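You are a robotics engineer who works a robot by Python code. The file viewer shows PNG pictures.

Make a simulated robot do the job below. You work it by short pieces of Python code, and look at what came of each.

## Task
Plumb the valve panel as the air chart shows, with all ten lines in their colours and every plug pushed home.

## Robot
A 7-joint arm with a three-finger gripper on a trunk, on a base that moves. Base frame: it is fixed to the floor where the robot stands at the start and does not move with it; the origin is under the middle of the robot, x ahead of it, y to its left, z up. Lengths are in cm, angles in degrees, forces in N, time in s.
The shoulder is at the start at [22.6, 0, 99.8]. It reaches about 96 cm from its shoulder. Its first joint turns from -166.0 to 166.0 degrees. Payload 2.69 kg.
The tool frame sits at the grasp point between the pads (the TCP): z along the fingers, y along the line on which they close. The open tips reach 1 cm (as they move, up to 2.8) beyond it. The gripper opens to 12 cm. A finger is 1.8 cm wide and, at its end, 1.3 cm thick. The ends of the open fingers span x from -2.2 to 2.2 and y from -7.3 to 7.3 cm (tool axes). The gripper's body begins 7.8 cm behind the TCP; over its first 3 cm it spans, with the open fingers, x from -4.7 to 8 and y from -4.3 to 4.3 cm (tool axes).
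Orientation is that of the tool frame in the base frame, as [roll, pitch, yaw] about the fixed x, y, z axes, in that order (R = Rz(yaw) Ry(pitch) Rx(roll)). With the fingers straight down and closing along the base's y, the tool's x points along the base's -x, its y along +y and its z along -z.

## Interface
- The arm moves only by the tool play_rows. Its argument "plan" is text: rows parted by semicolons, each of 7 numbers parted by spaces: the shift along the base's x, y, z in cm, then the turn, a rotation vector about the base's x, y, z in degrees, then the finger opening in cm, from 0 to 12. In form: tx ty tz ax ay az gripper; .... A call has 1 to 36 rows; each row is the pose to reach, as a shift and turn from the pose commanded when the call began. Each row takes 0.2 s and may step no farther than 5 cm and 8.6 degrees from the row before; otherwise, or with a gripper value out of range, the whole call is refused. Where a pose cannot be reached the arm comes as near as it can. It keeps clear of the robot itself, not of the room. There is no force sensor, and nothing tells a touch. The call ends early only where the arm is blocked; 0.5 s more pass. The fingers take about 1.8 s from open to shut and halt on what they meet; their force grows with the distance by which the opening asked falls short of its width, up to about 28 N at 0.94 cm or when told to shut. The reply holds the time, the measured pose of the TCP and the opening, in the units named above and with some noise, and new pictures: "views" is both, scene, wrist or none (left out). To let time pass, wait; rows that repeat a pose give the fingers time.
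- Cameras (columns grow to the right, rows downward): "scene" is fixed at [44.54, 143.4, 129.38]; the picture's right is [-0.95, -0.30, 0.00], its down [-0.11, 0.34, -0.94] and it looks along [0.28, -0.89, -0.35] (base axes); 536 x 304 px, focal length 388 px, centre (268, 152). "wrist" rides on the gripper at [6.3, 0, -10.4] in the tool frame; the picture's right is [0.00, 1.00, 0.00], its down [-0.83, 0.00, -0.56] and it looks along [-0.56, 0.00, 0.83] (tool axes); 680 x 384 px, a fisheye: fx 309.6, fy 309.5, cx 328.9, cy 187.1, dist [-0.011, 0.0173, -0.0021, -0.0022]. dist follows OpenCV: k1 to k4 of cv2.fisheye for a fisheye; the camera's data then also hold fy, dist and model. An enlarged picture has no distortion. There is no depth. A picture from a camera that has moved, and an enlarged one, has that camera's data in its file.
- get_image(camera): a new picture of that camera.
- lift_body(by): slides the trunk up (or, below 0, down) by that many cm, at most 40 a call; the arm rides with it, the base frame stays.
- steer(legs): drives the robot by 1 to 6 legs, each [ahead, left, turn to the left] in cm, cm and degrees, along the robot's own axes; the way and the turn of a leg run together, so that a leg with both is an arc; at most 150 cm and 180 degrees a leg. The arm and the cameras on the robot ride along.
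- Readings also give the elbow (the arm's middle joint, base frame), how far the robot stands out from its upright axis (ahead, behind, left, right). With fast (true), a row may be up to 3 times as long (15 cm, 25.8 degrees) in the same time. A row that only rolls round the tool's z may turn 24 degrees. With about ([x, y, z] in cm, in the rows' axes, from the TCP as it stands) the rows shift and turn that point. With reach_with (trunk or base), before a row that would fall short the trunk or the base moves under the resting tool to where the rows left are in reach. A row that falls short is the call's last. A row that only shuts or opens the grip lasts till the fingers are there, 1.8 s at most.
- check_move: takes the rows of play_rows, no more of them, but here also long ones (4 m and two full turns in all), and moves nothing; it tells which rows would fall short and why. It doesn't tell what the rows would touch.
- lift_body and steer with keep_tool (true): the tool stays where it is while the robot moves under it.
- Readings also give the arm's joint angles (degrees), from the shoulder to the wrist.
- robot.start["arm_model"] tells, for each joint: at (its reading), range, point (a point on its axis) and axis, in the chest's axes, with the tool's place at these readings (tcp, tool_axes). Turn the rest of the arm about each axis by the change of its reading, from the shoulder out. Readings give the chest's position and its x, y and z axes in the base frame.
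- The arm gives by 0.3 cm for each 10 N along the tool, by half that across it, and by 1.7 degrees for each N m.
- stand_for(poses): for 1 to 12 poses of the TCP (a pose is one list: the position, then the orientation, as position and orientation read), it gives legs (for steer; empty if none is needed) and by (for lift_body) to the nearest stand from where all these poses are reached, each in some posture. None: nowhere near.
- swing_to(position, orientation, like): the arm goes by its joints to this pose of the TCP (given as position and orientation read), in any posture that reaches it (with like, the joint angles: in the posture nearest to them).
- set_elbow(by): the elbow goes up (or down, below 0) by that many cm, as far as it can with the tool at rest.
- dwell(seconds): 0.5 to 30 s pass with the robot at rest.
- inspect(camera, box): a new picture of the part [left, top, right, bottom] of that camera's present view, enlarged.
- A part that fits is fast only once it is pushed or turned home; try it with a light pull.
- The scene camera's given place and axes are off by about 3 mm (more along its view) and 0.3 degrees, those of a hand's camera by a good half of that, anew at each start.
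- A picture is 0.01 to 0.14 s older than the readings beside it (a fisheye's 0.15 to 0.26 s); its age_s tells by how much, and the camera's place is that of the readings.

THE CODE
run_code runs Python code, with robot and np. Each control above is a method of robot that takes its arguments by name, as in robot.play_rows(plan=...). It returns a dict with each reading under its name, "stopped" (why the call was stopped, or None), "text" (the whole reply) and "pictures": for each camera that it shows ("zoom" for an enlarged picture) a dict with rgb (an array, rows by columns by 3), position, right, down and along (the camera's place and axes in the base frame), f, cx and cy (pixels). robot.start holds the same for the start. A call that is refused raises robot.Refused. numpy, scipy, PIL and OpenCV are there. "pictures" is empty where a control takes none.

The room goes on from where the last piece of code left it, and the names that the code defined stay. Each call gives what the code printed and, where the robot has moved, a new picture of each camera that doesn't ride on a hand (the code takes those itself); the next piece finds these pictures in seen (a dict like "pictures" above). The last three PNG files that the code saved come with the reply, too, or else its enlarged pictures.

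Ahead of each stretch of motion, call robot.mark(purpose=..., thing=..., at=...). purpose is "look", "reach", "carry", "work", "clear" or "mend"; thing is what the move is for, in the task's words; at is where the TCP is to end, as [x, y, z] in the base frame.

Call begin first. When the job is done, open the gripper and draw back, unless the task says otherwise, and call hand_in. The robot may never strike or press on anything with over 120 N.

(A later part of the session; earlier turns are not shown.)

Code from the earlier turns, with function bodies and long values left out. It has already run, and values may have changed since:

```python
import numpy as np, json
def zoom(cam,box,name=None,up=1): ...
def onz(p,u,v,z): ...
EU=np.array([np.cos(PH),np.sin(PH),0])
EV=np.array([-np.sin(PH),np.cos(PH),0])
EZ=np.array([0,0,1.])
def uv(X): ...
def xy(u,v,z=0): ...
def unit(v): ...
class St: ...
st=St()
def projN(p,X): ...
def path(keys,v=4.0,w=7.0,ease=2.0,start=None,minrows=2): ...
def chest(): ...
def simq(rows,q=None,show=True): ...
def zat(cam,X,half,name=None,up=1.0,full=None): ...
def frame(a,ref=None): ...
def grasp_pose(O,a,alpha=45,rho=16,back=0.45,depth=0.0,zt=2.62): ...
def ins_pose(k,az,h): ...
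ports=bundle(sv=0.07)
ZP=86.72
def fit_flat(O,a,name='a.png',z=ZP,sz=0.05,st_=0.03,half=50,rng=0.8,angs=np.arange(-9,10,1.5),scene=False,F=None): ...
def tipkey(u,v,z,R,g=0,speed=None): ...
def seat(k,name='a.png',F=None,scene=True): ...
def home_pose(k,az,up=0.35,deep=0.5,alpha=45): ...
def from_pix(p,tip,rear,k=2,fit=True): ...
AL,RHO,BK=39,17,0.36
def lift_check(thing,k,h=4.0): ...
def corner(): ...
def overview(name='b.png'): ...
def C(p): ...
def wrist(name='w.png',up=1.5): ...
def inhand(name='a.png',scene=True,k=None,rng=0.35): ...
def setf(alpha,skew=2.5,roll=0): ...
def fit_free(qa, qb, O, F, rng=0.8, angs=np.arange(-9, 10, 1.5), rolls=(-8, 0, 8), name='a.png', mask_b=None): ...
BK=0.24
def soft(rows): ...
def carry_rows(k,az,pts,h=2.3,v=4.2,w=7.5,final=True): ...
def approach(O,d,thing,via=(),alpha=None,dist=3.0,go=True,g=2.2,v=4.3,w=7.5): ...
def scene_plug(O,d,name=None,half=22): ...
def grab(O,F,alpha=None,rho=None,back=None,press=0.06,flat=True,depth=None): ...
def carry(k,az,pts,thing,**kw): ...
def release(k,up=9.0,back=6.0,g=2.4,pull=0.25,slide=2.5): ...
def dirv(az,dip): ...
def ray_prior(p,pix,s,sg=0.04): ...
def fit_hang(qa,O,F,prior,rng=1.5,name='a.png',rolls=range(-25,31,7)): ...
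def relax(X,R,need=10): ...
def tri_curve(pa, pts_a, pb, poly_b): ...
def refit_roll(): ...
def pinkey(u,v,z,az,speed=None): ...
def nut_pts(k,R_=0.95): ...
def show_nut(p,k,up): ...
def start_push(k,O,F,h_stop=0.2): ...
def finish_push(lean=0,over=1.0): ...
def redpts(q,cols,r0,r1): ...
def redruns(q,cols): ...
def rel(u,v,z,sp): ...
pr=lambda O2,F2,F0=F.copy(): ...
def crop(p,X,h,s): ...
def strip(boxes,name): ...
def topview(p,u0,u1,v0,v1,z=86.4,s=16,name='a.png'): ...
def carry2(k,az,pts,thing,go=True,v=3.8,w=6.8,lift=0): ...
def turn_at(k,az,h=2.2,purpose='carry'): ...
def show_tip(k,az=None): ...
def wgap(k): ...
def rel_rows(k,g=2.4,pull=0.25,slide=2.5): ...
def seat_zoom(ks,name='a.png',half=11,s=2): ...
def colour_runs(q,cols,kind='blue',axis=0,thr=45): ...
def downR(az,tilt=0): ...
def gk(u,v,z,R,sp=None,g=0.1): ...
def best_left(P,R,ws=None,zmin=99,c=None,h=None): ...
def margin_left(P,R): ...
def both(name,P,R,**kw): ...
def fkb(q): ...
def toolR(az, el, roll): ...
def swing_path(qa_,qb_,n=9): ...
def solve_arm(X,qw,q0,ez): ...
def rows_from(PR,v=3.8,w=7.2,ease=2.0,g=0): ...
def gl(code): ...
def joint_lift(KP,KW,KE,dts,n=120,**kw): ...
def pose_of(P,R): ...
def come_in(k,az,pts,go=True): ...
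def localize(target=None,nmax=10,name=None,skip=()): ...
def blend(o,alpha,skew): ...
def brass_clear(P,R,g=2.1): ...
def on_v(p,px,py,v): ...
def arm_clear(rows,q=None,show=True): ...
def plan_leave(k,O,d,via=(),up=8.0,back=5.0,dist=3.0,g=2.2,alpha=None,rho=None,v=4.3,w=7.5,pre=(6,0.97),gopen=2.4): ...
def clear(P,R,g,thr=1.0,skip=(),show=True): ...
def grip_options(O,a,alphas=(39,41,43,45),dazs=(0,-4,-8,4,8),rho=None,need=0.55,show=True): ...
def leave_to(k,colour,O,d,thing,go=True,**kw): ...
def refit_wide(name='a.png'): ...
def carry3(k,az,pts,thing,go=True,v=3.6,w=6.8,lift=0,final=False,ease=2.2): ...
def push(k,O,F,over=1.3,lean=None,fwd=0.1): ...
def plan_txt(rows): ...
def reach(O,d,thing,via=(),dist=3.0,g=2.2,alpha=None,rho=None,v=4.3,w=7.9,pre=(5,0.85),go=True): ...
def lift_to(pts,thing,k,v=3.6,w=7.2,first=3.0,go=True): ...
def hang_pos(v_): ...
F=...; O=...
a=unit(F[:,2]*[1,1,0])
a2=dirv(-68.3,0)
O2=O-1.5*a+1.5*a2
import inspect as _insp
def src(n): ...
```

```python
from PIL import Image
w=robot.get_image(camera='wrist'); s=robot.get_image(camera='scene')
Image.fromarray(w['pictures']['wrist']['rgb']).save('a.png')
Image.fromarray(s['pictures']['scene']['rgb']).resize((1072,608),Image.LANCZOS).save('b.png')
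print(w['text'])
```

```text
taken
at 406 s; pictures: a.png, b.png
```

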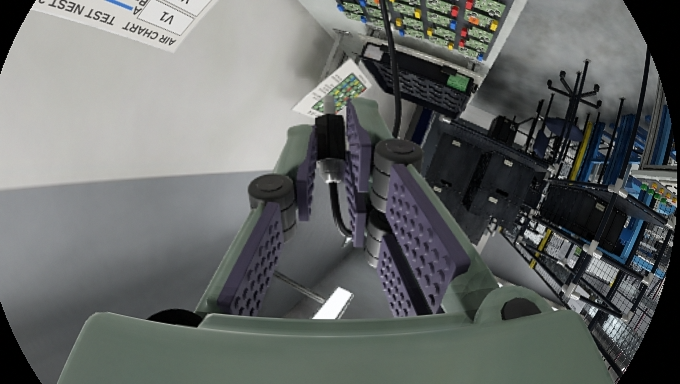

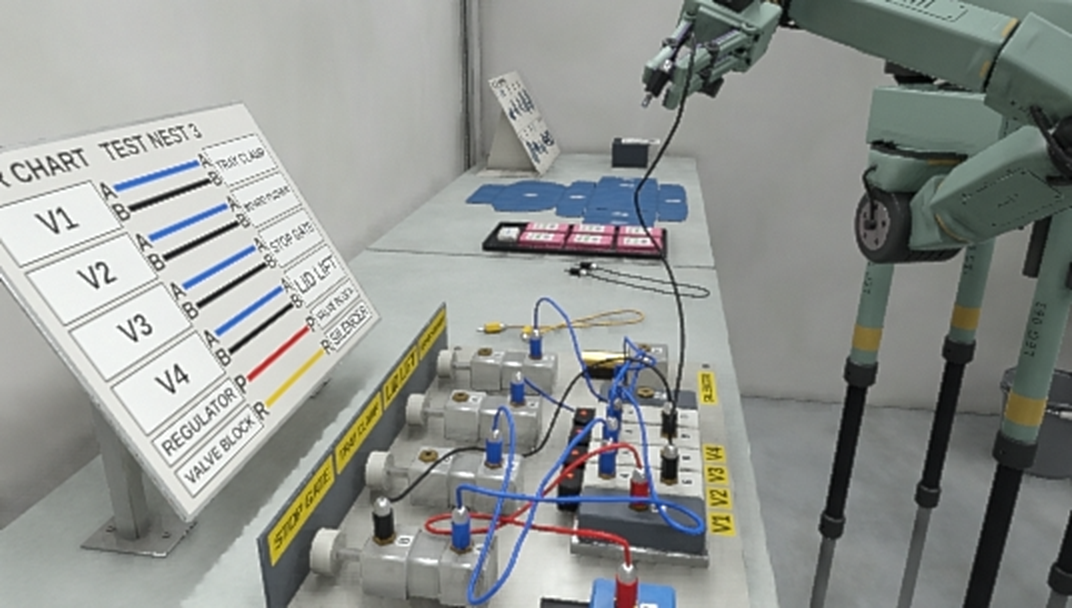

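```python
c_,h_=chest()
print(uv(st.T+st.R@st.o), st.o, st.f, st.gap)
for az in (84,88,92):
    print(az, margin_left(*ins_pose('TCB',az,0)))
    clear(*ins_pose('TCB',az,0),1.45,thr=1.0)
carry3('TCB',88,[(74,80,121,0.45),(83,81,110,0.92),(84.5,76,100,1.0)],'black line',final=True,go=False)
print(st.q if hasattr(st,'q') else vars(st).keys())
```

```text
[ 66.064  62.781 122.94 ] [0.73  0.018 3.879] [[ 0.658  0.123  0.743]
 [-0.13   0.99  -0.049]
 [-0.742 -0.064  0.668]] 1.48
84 19.5745499862212
clearance {'finger/TC': 0.13, 'finger/nutTCB': 0.46}
88 19.944474456036517
clearance {'finger/TC': 0.13, 'finger/nutTCB': 0.49}
92 20.366738385489214
clearance {'finger/TC': 0.13, 'finger/nutTCB': 0.52}
22 rows: every row is in reach
arm clearance {} end elbow [ 49.  55. 111.]
clearance {'finger/TC': 0.13, 'finger/nutTCB': 0.49}
[-73.3 114.9  48.6 121.7 -63.7 -97.4 -97.2]
at 406 s; pictures: scene
```

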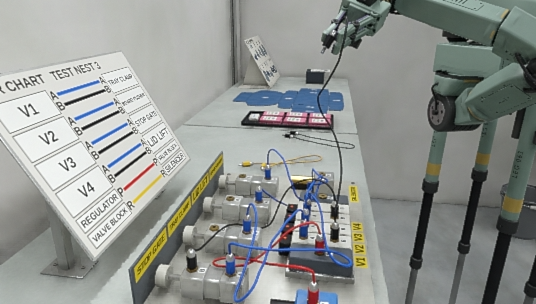

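```python
ok=carry3('TCB',88,[(74,79,121,0.45),(83,80.5,110,0.92),(84.5,76,100,1.0)],'black line',final=True)
if ok:
    O,F=inhand(k='TCB'); corner(); show_tip('TCB')
```

```text
22 rows: every row is in reach
arm clearance {} end elbow [ 49.  55. 111.]
clearance {'finger/TC': 0.13, 'finger/nutTCB': 0.49}
t 410.8 pos [72.96 84.61 96.86] err [ 0.137  0.127 -0.   ] rot err [ 0.014 -0.045 -0.376] gap 1.48 
  q [-30.2  99.1  87.4  69.1 -49.1 -98.  -85.7] elbow [39.94, 61.65, 108.64] stopped None
localize {'TCB': (0.0, 0.49)} 
  shift uv [0.075 0.051 0.095] turn [-0.032 -0.019 -0.007]
wrist score 0.58 (np.float64(0.0), 0)
in tool: front [0.719 0.001 3.897] alpha 47.4 skew -2.4 roll 38.7
wrist only: tip-hole [0.082 0.117 1.117]
scene score 0.65 slide 0.19 tip 0.0 weight 62.0
fit O [72.426 87.113 93.77 ] axis [ 0.002 -0.017 -1.   ] q [(55, 88, 0.008), (46, 88, 0.002)] {}
in tool: front [0.673 0.001 4.063] alpha 49.0 skew -2.6 roll 41.1
tip-hole [0.086 0.235 1.04 ] tilt [-0.049 -1.001]
leading fingertip below the hex face by 0.32
at 411 s; pictures: scene, a.png, b.png
```

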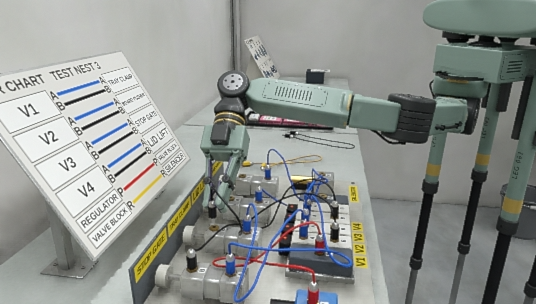

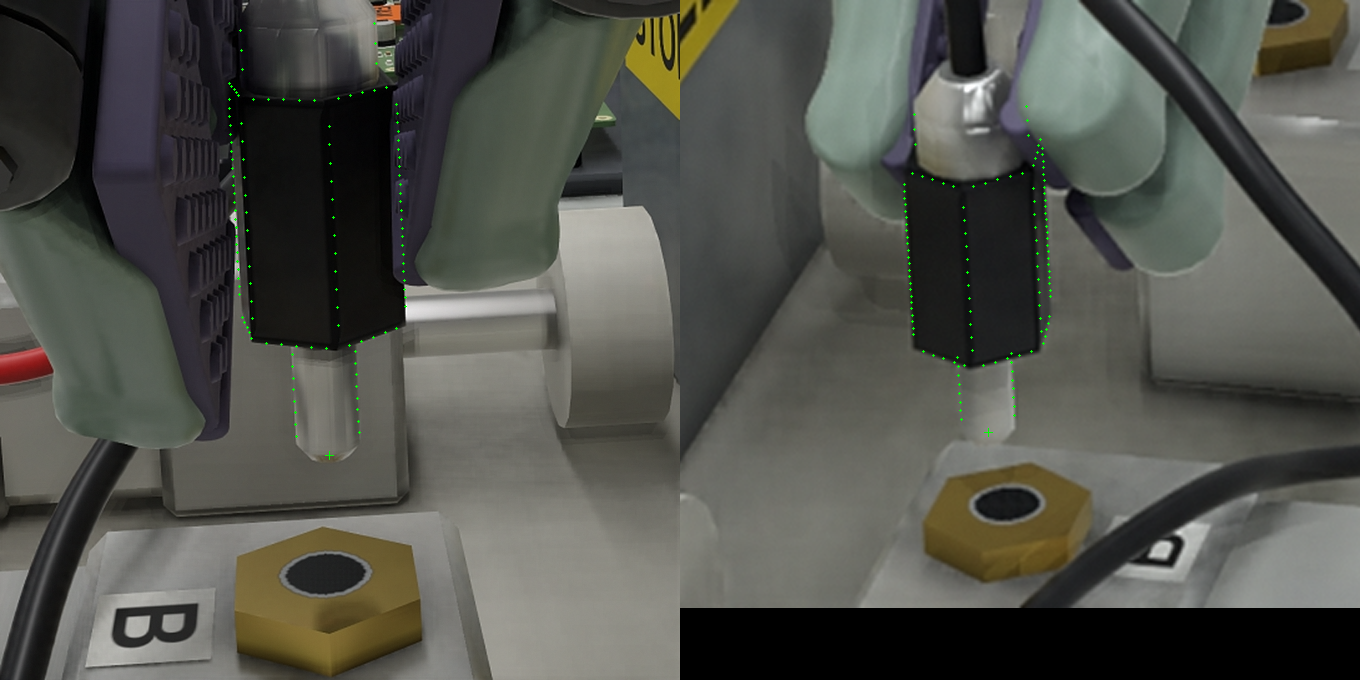

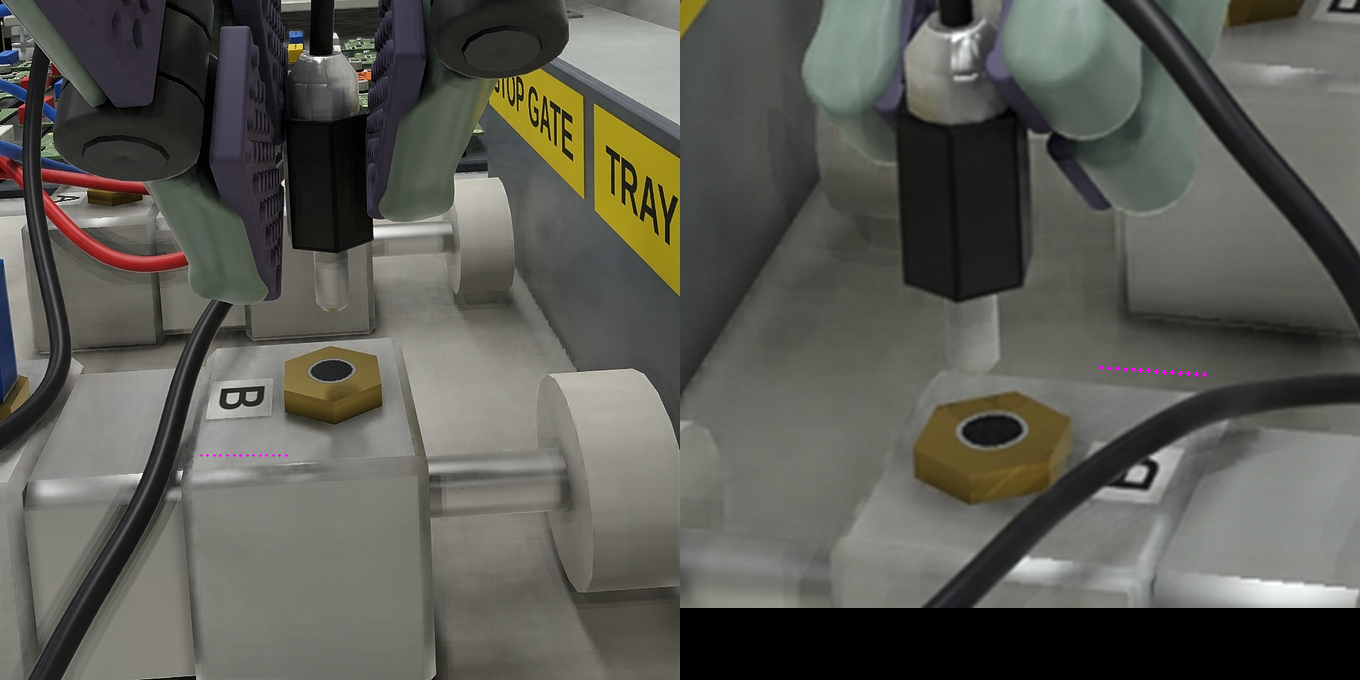

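```python
push('TCB',O,F,lean=2.5)
seat('TCB','a.png'); seat_zoom(['TCB','SGB','TCA'],'b.png')
```

```text
t 413.7 pos [72.89 84.3  94.42] err [ 0.143 -0.071  1.132] rot err [ 1.421 -0.294 -0.164] gap 1.45 
  q [-30.8  96.1  88.   71.  -47.  -97.2 -88.2] elbow [39.63, 61.96, 107.44] stopped None
front by hand [-0.057 -0.068  0.025]
scene gap -0.13 score 0.64 roll 0
at 414 s; pictures: scene, a.png, b.png
```

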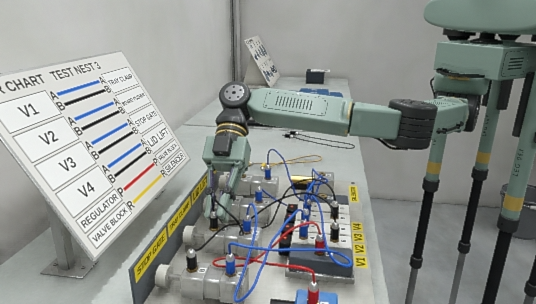

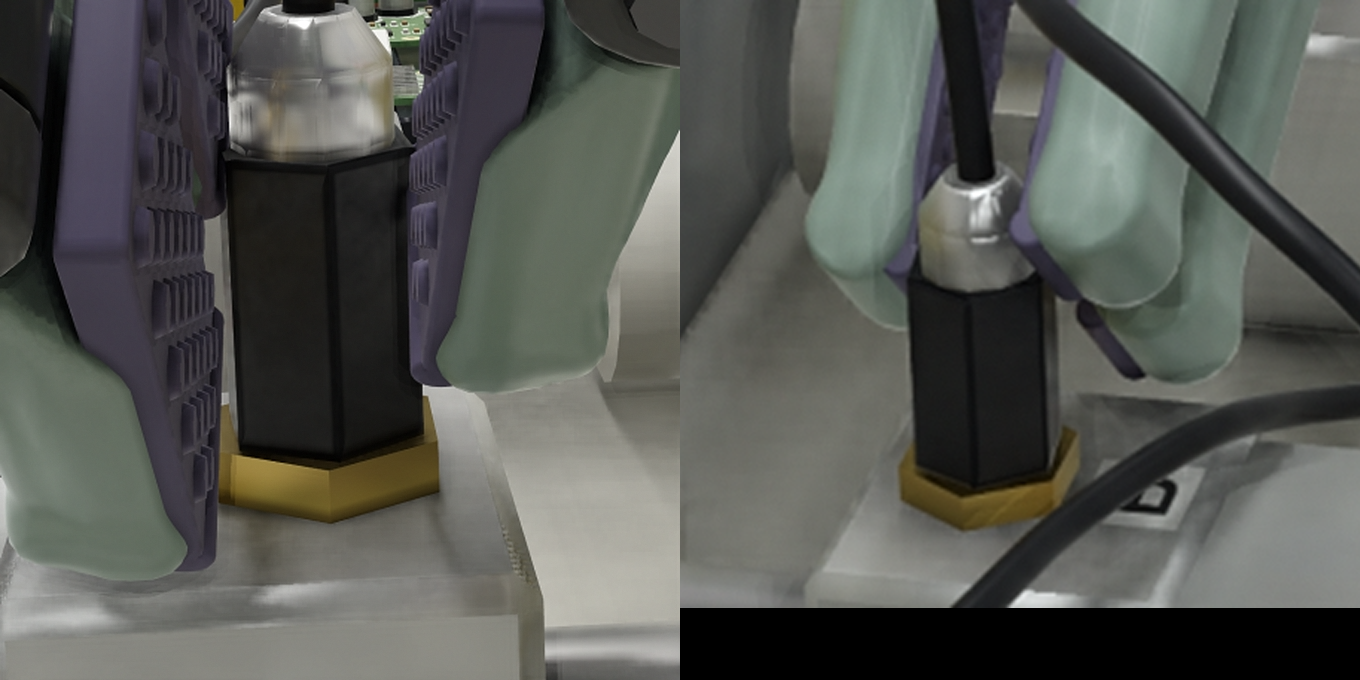

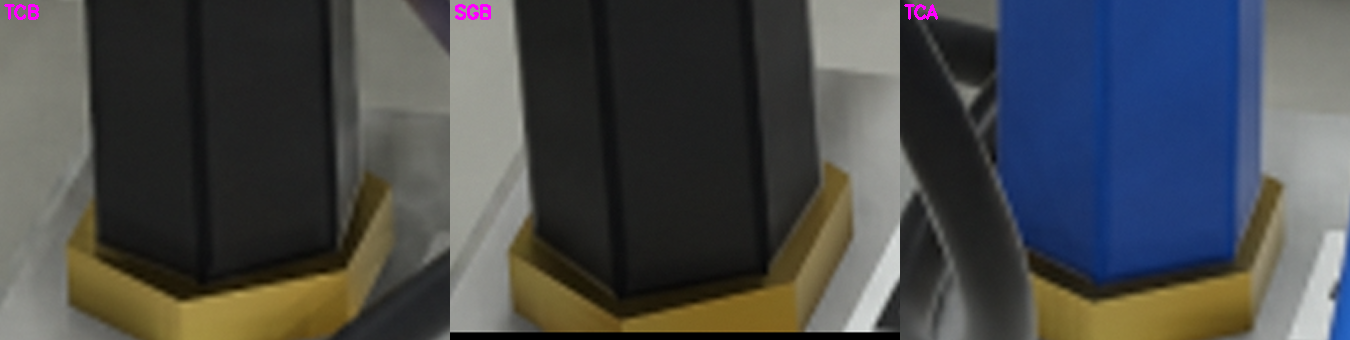

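```python
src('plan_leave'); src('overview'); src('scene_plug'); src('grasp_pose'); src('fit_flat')
print(AL,RHO,BK)
q=C(zoom('scene',[200,110,380,215],None)) if False else None
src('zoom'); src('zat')
```

```text
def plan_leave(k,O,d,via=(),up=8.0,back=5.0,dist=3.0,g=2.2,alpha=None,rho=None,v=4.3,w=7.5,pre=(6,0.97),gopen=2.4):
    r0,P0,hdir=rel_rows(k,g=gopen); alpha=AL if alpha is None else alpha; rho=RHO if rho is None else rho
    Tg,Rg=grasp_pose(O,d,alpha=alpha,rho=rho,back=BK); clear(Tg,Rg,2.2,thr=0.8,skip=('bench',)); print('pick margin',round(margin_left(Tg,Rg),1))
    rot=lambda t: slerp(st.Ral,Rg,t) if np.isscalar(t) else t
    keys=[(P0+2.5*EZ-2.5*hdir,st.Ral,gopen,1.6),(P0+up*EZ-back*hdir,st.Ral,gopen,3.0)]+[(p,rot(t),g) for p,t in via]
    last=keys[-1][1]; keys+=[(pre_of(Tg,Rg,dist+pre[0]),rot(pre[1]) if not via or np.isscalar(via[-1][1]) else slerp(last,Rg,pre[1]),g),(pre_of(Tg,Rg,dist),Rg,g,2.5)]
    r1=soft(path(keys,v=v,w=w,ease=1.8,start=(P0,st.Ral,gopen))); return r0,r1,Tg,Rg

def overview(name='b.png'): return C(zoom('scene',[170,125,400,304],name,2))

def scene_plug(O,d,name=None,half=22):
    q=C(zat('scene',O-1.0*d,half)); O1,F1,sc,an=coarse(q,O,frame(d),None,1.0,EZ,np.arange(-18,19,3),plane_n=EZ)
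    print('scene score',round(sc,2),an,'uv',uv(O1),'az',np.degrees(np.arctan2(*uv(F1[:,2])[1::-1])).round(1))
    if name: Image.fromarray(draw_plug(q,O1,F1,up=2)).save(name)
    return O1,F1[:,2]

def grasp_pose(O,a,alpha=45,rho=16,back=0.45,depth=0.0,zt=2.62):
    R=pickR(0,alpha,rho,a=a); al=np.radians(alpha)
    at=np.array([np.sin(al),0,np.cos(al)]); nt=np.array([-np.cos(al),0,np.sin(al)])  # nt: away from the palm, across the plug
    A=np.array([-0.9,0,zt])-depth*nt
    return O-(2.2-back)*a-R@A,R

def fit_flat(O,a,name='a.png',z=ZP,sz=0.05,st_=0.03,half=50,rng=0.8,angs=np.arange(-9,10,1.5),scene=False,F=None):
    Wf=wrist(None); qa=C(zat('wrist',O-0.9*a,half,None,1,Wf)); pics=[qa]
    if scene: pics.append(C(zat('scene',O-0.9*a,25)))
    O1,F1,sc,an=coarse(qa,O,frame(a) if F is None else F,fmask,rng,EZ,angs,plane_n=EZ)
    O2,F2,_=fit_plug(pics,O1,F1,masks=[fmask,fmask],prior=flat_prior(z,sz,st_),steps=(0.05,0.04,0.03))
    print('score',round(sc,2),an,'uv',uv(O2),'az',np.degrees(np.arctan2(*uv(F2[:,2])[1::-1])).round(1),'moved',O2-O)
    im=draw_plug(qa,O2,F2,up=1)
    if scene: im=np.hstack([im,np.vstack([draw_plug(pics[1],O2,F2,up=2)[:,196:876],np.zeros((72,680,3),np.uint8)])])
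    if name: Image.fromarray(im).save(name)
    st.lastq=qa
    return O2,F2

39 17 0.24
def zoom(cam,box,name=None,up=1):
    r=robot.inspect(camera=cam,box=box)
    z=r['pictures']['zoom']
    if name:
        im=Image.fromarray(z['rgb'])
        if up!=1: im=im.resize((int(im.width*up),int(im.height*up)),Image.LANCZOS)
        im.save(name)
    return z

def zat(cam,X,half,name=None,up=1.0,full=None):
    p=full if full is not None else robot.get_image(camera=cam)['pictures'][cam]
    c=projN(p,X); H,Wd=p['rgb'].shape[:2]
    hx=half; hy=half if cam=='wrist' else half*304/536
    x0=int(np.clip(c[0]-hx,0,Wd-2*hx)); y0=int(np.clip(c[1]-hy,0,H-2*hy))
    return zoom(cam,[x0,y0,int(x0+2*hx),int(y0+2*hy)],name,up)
at 414 s; pictures: none, as the robot has not moved
```

```python
qA=C(zoom('scene',[215,110,375,200],'a.png',2))
qB=C(zoom('scene',[270,160,370,250],'b.png',2))
S=C(robot.get_image(camera='scene')['pictures']['scene'])
for nm,P in dict(blkL1=(77.9,-0.1),blkL2=(79.5,3.8),blk10=(108.8,39),loop=(110,17),y1=(89,32.7),y2=(82,34)).items():
    print(nm,projN(S,xy(*P,86.7)).round(0),projN(qA,xy(*P,86.7)).round(0)*2)
for k in ('V2B','V4B','VR','SIL','LLB','BPB'): print(k,projN(qB,ports[k]).round(0)*2)
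```

```text
blkL1 [290. 132.] [504. 152.]
blkL2 [285. 135.] [468. 172.]
blk10 [168. 167.] [-314.  388.]
loop [191. 142.] [-164.  220.]
y1 [241. 164.] [174. 362.]
y2 [264. 167.] [328. 384.]
V2B [634. 446.]
V4B [634. 310.]
VR [554. 240.]
SIL [550.  90.]
LLB [-70. 254.]
BPB [ 12. 102.]
at 414 s; pictures: a.png, b.png
```

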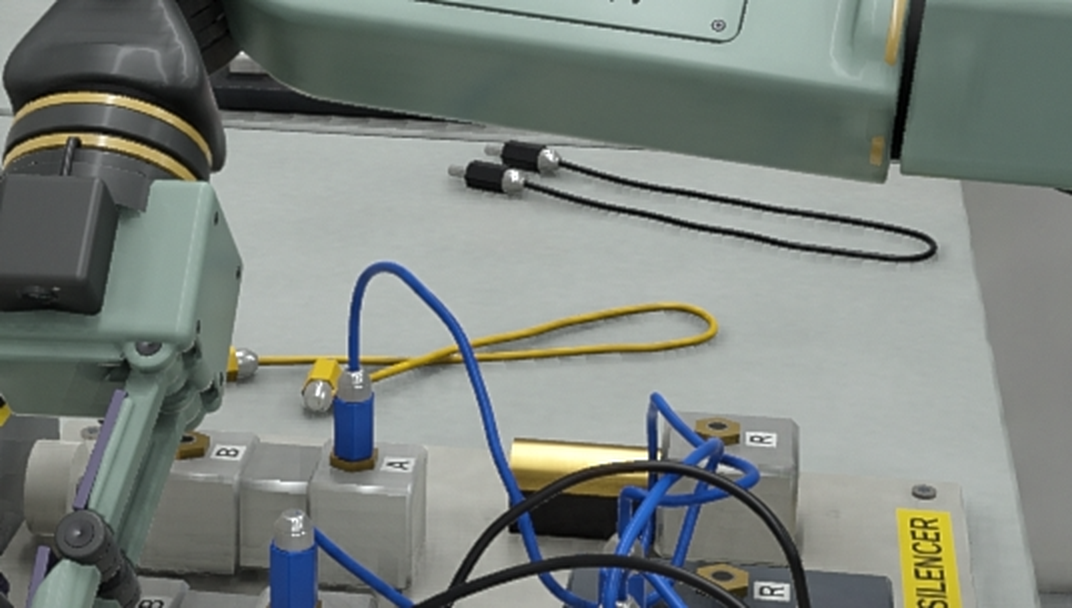

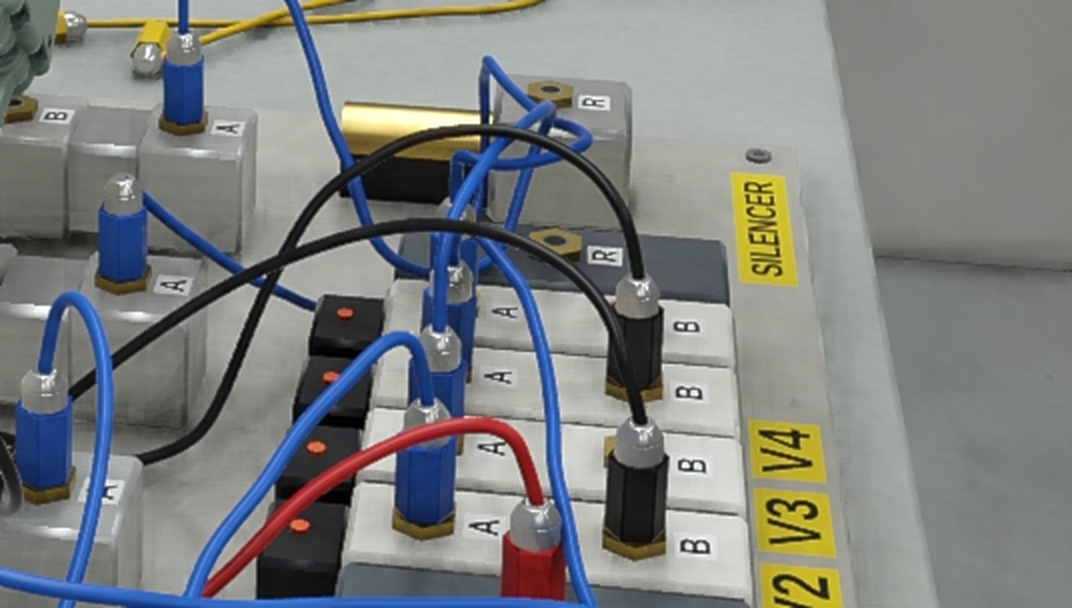

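```python
qh=C(zat('scene',ports['TCB']+7*EZ,60,'a.png',2))
dv=lambda az: np.cos(np.radians(az))*EU+np.sin(np.radians(az))*EV
O2,d2=scene_plug(xy(79.5,3.8,ZP),dv(-22),'b.png')
O1,d1=scene_plug(xy(77.9,-0.1,ZP),dv(-19))
for nm,O_,d_ in (('L2',O2,d2),('L1',O1,d1)):
    Tg,Rg=grasp_pose(O_,d_,alpha=AL,rho=RHO,back=BK); both(nm,Tg,Rg)
via=[(xy(82,56,111),toolR(62,-42,176)),(xy(80,42,113),toolR(20,-40,160)),(xy(77,28,110),toolR(0,-37,110)),(xy(74,16,103),toolR(-12,-36,55))]
leave_to('TCB','black',O2,d2,'black line',go=False,via=via,pre=(5,0.85))
```

```text
scene score 0.77 (np.int64(3), 0) uv [79.278  4.193 86.72 ] az -19.0
scene score 0.74 (np.int64(0), 0) uv [77.783  0.18  86.72 ] az -19.0
L2              +1:   7 [-20  90  90 140 137  62 -87] ez 103   -1:   7 [-20  90  90 140 -43 -62  93] ez 103
L1              +1:   7 [-12  90  90 140 139  68 -93] ez 103   -1:   7 [-12  90  90 140 -41 -68  87] ez 103
clearance {}
pick margin 7.2
51 rows: every row is in reach
arm clearance {} end elbow [ 54.  50. 112.]
at 414 s; pictures: scene, a.png, b.png
```

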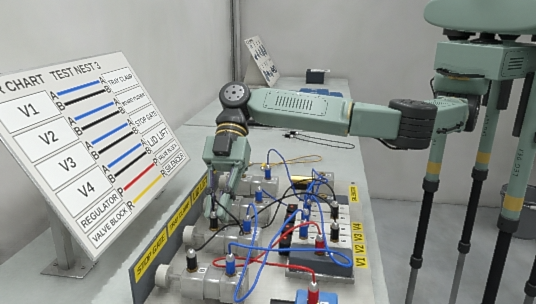

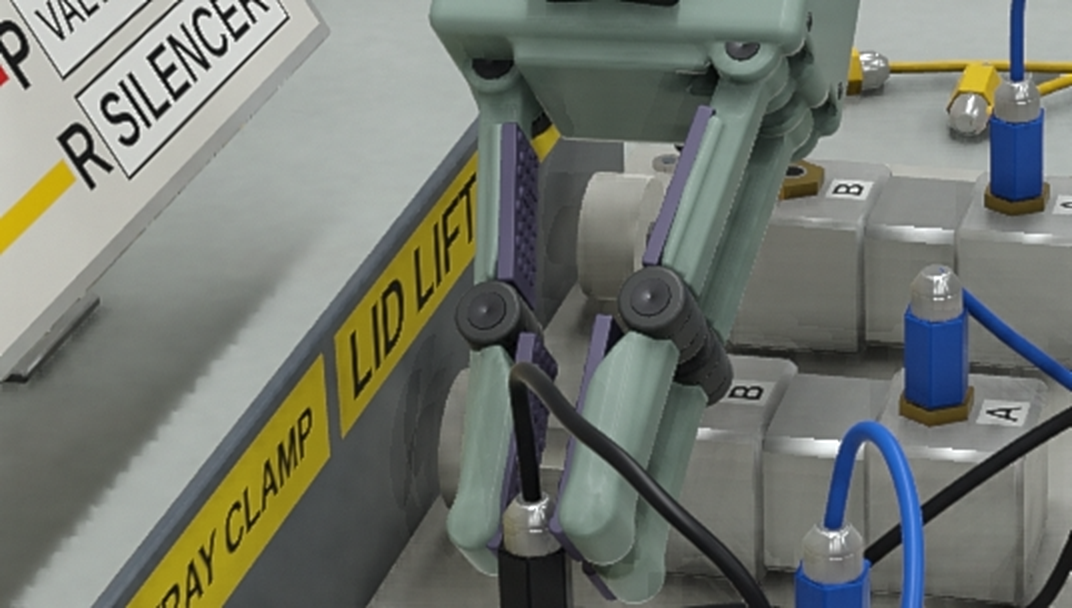

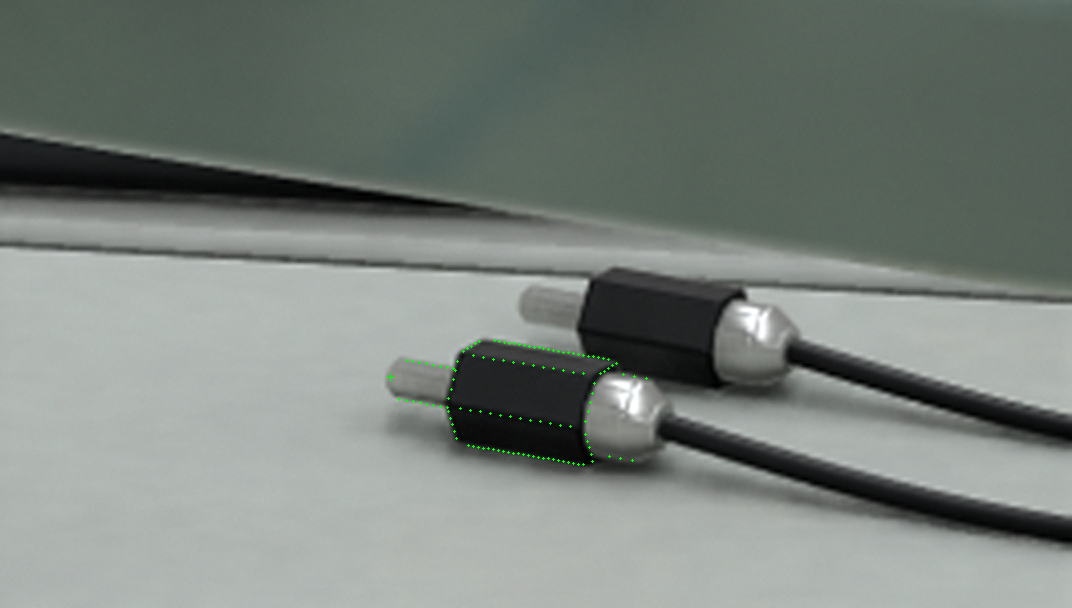

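```python
r0,r1,Tg,Rg=plan_leave('TCB',O2,d2,via=via,pre=(5,0.85))
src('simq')
simq(r0+r1+[(Tg,Rg,2.2)])
for p,R,g_ in r1[::4]: print(uv(p).round(1), 'cam',uv(p+R@np.array([8,0,-10.4])).round(1))
```

```text
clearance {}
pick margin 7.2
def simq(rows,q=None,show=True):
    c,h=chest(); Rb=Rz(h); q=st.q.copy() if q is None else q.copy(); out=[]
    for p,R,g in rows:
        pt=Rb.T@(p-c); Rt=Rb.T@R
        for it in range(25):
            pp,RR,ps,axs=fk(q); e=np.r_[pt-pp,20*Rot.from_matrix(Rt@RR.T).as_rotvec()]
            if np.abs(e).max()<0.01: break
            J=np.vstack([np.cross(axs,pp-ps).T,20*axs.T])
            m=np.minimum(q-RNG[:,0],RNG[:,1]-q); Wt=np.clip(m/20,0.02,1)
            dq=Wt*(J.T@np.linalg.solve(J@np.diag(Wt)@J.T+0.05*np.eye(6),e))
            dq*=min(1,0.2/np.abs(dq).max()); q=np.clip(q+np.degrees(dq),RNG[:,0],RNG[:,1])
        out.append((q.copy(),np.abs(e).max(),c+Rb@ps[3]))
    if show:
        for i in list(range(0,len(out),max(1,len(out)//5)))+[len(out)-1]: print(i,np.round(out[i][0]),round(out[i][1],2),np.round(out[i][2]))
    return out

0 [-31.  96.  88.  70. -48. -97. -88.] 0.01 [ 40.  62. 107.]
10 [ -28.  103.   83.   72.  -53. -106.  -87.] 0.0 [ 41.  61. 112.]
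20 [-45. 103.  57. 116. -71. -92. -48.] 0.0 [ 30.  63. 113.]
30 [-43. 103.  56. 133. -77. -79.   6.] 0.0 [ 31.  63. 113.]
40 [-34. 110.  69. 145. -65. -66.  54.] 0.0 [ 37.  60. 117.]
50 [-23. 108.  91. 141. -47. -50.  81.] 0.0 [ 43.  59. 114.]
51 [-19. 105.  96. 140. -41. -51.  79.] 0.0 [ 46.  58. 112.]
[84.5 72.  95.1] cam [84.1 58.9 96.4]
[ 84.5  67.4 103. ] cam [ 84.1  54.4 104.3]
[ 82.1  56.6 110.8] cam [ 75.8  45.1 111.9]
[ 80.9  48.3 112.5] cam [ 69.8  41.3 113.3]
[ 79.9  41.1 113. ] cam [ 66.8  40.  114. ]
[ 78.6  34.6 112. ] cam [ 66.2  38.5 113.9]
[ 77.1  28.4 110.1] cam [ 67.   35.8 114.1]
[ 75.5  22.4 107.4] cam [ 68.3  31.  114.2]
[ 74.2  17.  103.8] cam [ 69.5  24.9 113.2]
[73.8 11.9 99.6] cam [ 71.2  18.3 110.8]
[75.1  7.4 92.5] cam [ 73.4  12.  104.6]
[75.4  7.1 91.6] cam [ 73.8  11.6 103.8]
at 414 s; pictures: none, as the robot has not moved
```

```python
via=[(xy(82.5,56,111),toolR(62,-42,176)),(xy(82,42,113),toolR(20,-40,160)),(xy(81,28,110),toolR(0,-37,110)),(xy(77,16,103),toolR(-12,-36,55))]
if leave_to('TCB','black',O2,d2,'black line',via=via,pre=(5,0.85)):
    O,F=fit_flat(O2,d2,rng=1.2,angs=np.arange(-14,15,2))
    overview('b.png')
```

```text
clearance {}
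pick margin 7.2
51 rows: every row is in reach
arm clearance {} end elbow [ 54.  50. 113.]
t 415.3 pos [72.81 84.39 94.8 ] err [ 0.047  0.118 -0.038] rot err [ 0.097  0.024 -0.124] gap 2.43 
  q [-30.5  96.4  87.   69.9 -48.1 -97.8 -86.8] elbow [39.94, 61.98, 107.64] stopped None
t 420.3 pos [ 75.83  43.43 111.09] err [ 0.008  0.086 -0.06 ] rot err [0.136 0.022 0.011] gap 2.24 
  q [-41.2 103.8  58.8 124.4 -74.8 -78.8  -2.8] elbow [33.0, 62.82, 113.83] stopped None
t 424.8 pos [73.6  18.07 91.7 ] err [ 0.049 -0.152  0.082] rot err [ 0.04   0.213 -0.01 ] gap 2.24 
  q [-22.7 105.3  90.6 141.5 -47.2 -52.1  83.2] elbow [43.84, 59.07, 113.15] stopped None
fit O [77.794 15.627 86.707] axis [ 0.977 -0.21   0.03 ] q [(59, 88, 0.005)] {}
score 0.6 (np.int64(-2), 0) uv [79.252  3.901 86.707] az -20.7 moved [ 0.018 -0.293 -0.013]
at 425 s; pictures: scene, a.png, b.png
```

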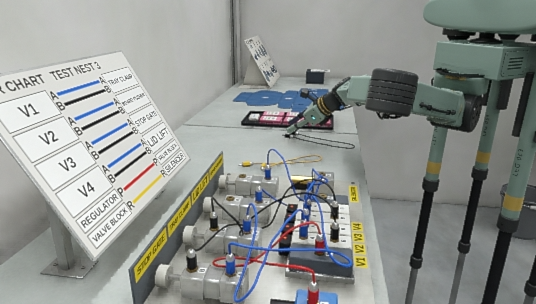

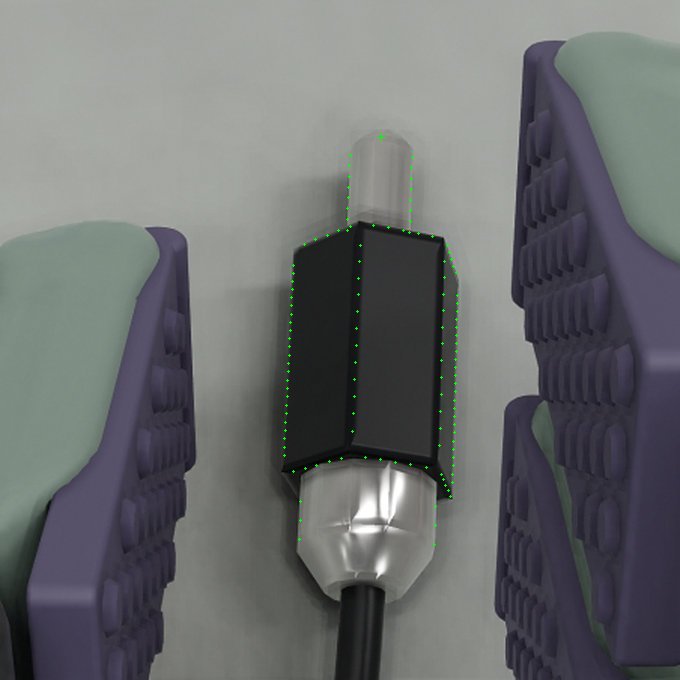

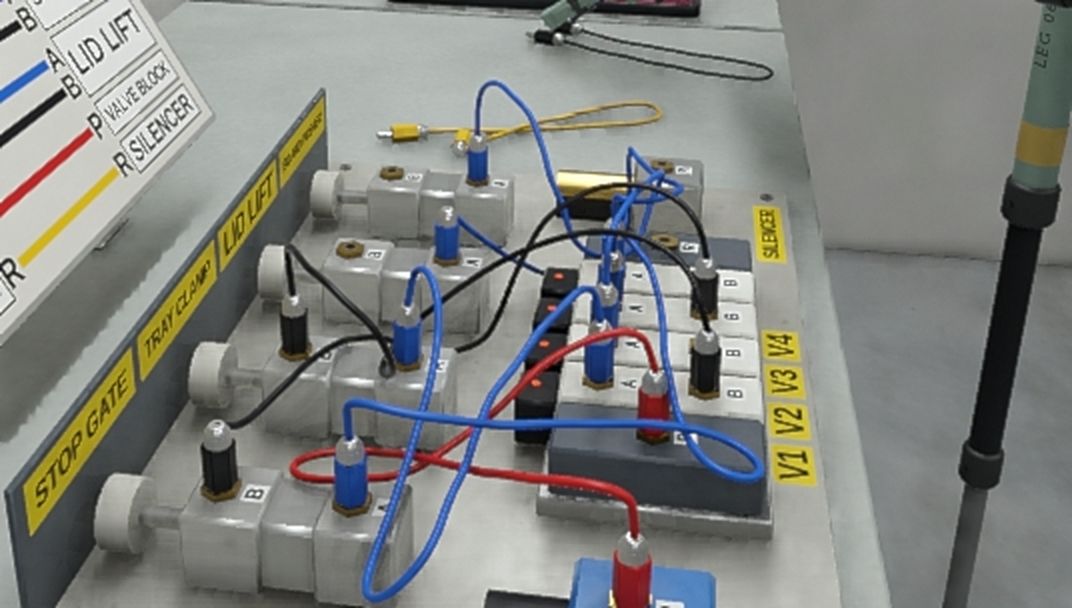

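```python
ok=grab(O,F); print(ok, st.gap)
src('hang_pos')
```

```text
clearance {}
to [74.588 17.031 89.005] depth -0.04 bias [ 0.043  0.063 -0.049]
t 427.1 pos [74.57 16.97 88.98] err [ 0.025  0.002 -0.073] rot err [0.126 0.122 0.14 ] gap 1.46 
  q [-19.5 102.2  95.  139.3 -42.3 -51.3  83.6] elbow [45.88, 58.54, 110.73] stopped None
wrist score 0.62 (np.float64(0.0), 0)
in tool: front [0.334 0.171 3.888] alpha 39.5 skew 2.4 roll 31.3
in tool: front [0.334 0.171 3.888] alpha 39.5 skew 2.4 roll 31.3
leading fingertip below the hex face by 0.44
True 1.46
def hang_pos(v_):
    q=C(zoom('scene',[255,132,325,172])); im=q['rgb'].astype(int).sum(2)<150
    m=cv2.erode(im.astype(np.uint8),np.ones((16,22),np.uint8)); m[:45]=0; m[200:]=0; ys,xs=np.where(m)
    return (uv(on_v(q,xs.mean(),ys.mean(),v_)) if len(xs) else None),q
at 427 s; pictures: scene, a.png
```

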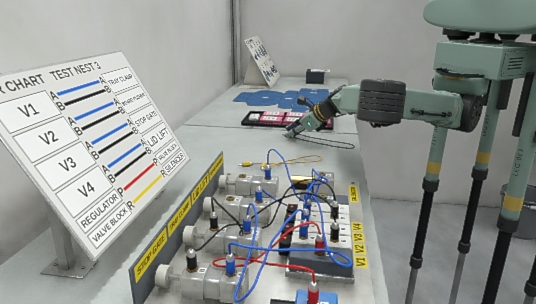

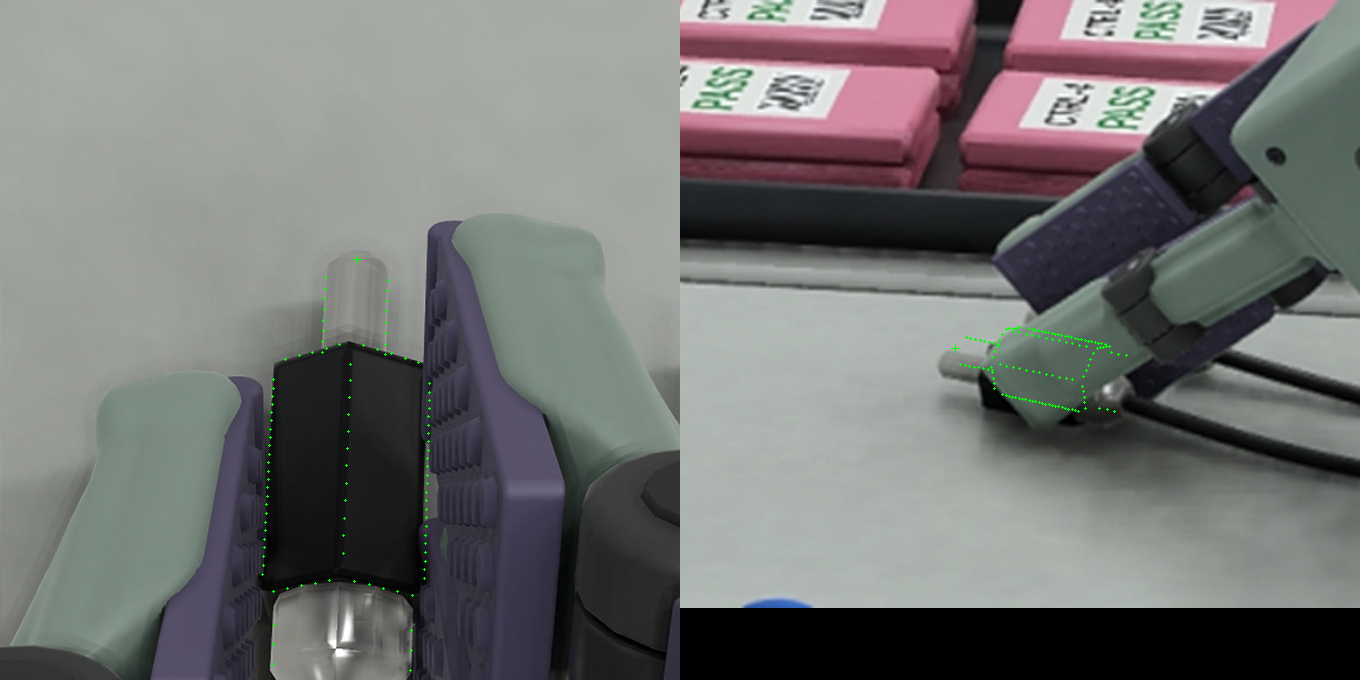

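```python
pts=[(81,5,100,toolR(-20,-30,45)),(82,7,116,toolR(-18,-15,85)),(83,12,131,toolR(-15,-3,125),3.0),(81,24,136,toolR(-13,-2,142),2.4),(78,36,135,toolR(-12,-2,150),1.8)]
lift_to(pts,'black line','V4B',go=False)
keys=[(st.CP+3*EZ,st.CR,0,2.2)]+[tipkey(*p[:3],p[3],speed=p[4] if len(p)>4 else None) for p in pts]
simq(path(keys,v=3.6,w=7.2,ease=2.6));
```

```text
34 rows: every row is in reach
arm clearance {} end elbow [ 50.  55. 103.]
0 [-20. 103.  94. 139. -43. -51.  84.] 0.0 [ 46.  58. 111.]
6 [-17. 105.  78. 139. -50. -69.  57.] 0.0 [ 47.  57. 113.]
12 [-15. 100.  59. 136. -51. -79.  28.] 0.0 [ 47.  57. 112.]
18 [-10.  97.  43. 127. -47. -85.   3.] 0.0 [ 49.  56. 111.]
24 [-15.  93.  26. 121. -55. -87.  -2.] 0.0 [ 47.  58. 109.]
30 [-22.  86.  17. 120. -63. -88.   1.] 0.0 [ 43.  61. 104.]
33 [-24.  83.  14. 120. -66. -88.   4.] 0.0 [ 41.  62. 103.]
at 427 s; pictures: scene
```

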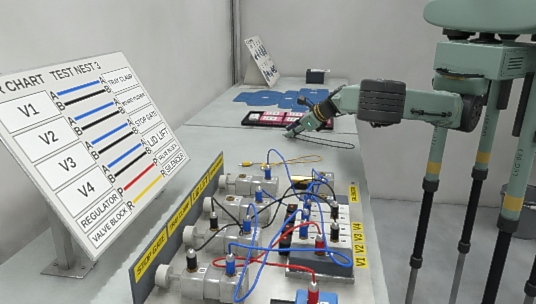

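```python
if lift_to(pts,'black line','V4B'):
    Wf=wrist(None); Image.fromarray(Wf['rgb']).save('a.png')
    q=C(zoom('scene',[225,110,385,200],'b.png',2))
    print('held',uv(st.T+st.R@st.o))
```

```text
34 rows: every row is in reach
arm clearance {} end elbow [ 50.  55. 103.]
t 434.3 pos [ 67.91  46.98 135.32] err [ 0.011 -0.123 -0.019] rot err [ 0.34   0.002 -0.003] gap 1.41 
  q [-24.3  82.7  14.5 120.1 -65.7 -87.6   4.1] elbow [41.44, 61.71, 102.69] stopped None
held [ 78.101  35.899 134.951]
at 435 s; pictures: scene, a.png, b.png
```

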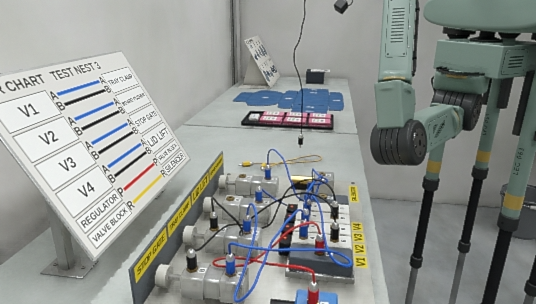

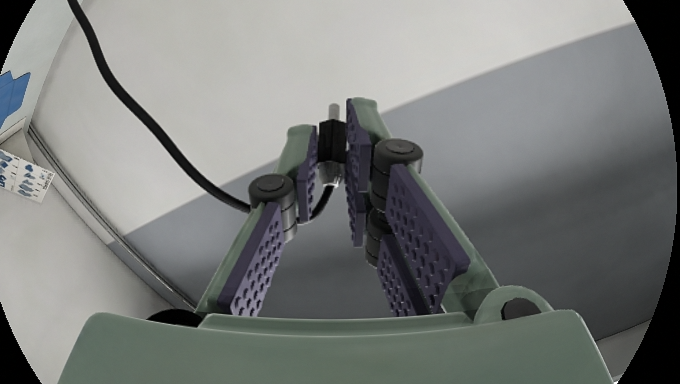

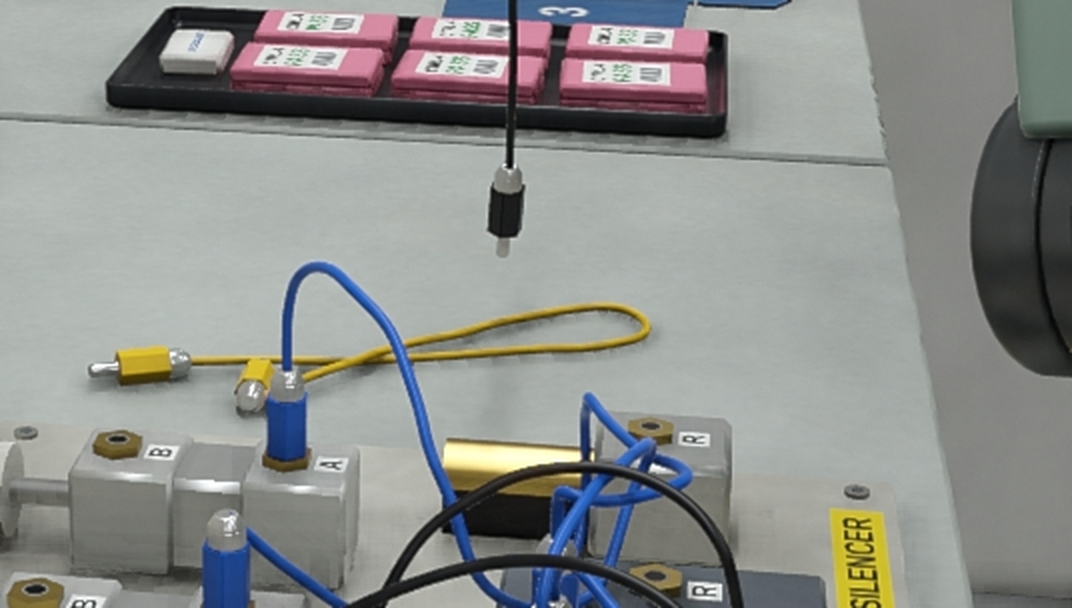

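```python
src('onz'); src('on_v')
print('shadow',uv(onz(q,505/2,392/2,86.0)))
for v_ in (30,32,34,36): print(v_,uv(on_v(q,503/2,256/2,v_)))
for px in [(650,325),(600,347),(500,354),(400,357),(310,376),(250,398),(255,365),(150,366),(92,370),(600,306),(500,322)]:
    print(px,uv(onz(q,px[0]/2,px[1]/2,86.3)).round(1))
```

```text
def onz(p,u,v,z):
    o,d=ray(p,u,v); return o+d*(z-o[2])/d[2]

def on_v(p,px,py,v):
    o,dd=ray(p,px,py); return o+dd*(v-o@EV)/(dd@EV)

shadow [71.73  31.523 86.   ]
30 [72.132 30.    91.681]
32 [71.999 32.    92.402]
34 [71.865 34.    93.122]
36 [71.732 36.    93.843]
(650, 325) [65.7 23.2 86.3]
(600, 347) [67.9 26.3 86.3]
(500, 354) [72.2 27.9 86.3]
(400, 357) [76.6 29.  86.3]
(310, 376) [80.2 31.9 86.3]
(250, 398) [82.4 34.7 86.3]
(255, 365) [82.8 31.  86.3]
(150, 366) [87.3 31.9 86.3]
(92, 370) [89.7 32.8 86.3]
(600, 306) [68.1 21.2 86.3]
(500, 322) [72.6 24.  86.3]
at 435 s; pictures: none, as the robot has not moved
```

```python
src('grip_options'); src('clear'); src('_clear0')
for (u_,v_) in ((68,29.5),(70,30.5),(72,31.5),(72,33.3),(75,33.5),(76,35)):
    s=''
    for az in (-70,-85,-100):
        Tg,Rg=grasp_pose(xy(u_,v_,ZP),dv(az),alpha=40,rho=RHO,back=BK)
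        cl=clear(Tg,Rg,2.2,thr=2.0,show=False,skip=('bench',)); A=None
        s+='  az%d m%.0f %s'%(az,margin_left(Tg,Rg),{k:float(x) for k,x in cl.items()})
    print(u_,v_,s)
```

```text
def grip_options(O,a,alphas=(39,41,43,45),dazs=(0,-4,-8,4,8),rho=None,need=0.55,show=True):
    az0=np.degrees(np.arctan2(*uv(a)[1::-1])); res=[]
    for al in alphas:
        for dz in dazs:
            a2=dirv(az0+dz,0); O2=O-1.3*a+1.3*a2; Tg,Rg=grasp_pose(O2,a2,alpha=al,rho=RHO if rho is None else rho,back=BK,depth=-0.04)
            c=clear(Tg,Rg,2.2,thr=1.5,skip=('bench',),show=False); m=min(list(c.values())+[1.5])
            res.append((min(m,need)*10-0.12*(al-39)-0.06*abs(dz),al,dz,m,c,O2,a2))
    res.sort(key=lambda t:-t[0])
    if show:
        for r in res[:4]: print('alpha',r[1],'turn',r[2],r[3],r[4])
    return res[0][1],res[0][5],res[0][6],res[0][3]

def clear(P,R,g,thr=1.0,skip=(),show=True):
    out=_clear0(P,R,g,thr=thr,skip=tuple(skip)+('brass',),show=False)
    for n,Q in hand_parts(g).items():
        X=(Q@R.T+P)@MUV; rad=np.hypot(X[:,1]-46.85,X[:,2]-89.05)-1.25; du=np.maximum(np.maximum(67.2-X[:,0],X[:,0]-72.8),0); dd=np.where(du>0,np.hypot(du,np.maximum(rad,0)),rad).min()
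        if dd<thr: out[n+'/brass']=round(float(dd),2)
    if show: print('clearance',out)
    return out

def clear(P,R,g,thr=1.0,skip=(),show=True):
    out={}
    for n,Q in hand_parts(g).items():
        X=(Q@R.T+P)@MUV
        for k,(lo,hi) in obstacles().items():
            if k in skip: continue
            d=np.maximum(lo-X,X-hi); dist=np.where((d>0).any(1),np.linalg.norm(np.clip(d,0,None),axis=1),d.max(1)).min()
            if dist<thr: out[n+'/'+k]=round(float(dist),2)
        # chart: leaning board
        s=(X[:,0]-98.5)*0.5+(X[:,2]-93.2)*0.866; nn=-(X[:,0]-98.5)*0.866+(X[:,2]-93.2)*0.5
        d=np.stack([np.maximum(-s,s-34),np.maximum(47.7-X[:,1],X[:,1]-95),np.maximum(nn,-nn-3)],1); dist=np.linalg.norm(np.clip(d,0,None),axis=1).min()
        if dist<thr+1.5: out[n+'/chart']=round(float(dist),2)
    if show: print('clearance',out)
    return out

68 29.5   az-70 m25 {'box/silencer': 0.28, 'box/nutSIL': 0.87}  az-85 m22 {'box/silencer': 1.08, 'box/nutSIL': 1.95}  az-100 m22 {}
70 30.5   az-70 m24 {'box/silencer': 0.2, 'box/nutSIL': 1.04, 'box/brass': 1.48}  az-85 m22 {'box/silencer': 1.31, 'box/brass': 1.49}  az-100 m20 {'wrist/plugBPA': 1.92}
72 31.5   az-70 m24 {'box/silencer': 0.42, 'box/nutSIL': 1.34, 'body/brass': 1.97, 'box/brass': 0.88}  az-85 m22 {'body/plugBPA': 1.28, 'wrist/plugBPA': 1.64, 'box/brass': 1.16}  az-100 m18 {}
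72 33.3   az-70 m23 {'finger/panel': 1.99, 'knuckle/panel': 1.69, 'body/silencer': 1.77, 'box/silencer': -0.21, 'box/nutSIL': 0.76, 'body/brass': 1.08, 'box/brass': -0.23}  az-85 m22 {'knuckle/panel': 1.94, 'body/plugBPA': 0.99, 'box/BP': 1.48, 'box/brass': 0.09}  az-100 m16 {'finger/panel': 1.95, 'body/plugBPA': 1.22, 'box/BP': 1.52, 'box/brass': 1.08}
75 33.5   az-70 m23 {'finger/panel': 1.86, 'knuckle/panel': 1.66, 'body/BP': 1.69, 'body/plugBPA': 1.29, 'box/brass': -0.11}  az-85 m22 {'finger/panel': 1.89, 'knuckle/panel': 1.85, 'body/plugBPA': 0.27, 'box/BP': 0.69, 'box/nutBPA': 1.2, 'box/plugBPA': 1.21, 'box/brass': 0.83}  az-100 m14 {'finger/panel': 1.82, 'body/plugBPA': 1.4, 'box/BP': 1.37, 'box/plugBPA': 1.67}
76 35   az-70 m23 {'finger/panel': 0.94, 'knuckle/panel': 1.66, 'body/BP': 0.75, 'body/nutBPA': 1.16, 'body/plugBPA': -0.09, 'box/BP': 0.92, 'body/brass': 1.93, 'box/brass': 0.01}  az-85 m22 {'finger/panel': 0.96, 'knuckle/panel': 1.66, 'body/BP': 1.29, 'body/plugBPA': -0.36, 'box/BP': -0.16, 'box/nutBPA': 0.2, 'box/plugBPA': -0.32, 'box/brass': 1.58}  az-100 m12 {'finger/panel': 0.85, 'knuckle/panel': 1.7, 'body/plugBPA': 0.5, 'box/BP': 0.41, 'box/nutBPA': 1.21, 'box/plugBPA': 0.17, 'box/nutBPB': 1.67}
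at 435 s; pictures: none, as the robot has not moved
```

```python
ok=carry3('V4B',3,[(76.7,34.0,129.5,0.02,1.5),(76.8,38.5,124.5,0.15,2.3),(75,45.5,118,0.42),(68.5,55,109,0.82),(62.8,62.6,99.5,1.0)],'black line',final=True)
if ok:
    O,F=inhand(k='V4B'); corner(); show_tip('V4B'); overview('c.png')
```

```text
26 rows: every row is in reach
arm clearance {} end elbow [29. 55. 84.]
clearance {'finger/block': 0.06, 'finger/nutV4B': 0.65}
t 445.0 pos [50.19 71.4  96.96] err [-0.003  0.114  0.011] rot err [0.042 0.142 0.028] gap 1.41 
  q [-76.3  62.1  48.7 118.7 -83.4 -98.2   1.3] elbow [12.45, 58.88, 89.12] stopped None
localize {'V4B': (0.003, 0.57), 'V2B': (0.019, 0.53), 'VR': (0.014, 0.47), 'SIL': (0.022, 0.42), 'LLB(out)': (0.608, 0.43)} 
  shift uv [ 0.062 -0.006  0.303] turn [-0.068  0.068  0.184]
wrist score 0.64 (np.float64(0.0), 0)
in tool: front [0.326 0.176 3.865] alpha 38.5 skew 2.8 roll 29.4
wrist only: tip-hole [0.162 0.053 1.218]
scene score 0.46 slide 0.21 tip -1.0 weight 43.8
fit O [52.667 71.865 93.852] axis [ 0.029  0.014 -0.999] q [(47, 72, 0.005), (13, 88, 0.01)] {}
in tool: front [0.248 0.178 4.055] alpha 37.6 skew 2.7 roll 30.2
tip-hole [0.363 0.061 1.121] tilt [1.744 0.56 ]
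leading fingertip below the hex face by 0.3
at 445 s; pictures: scene, a.png, b.png, c.png
```

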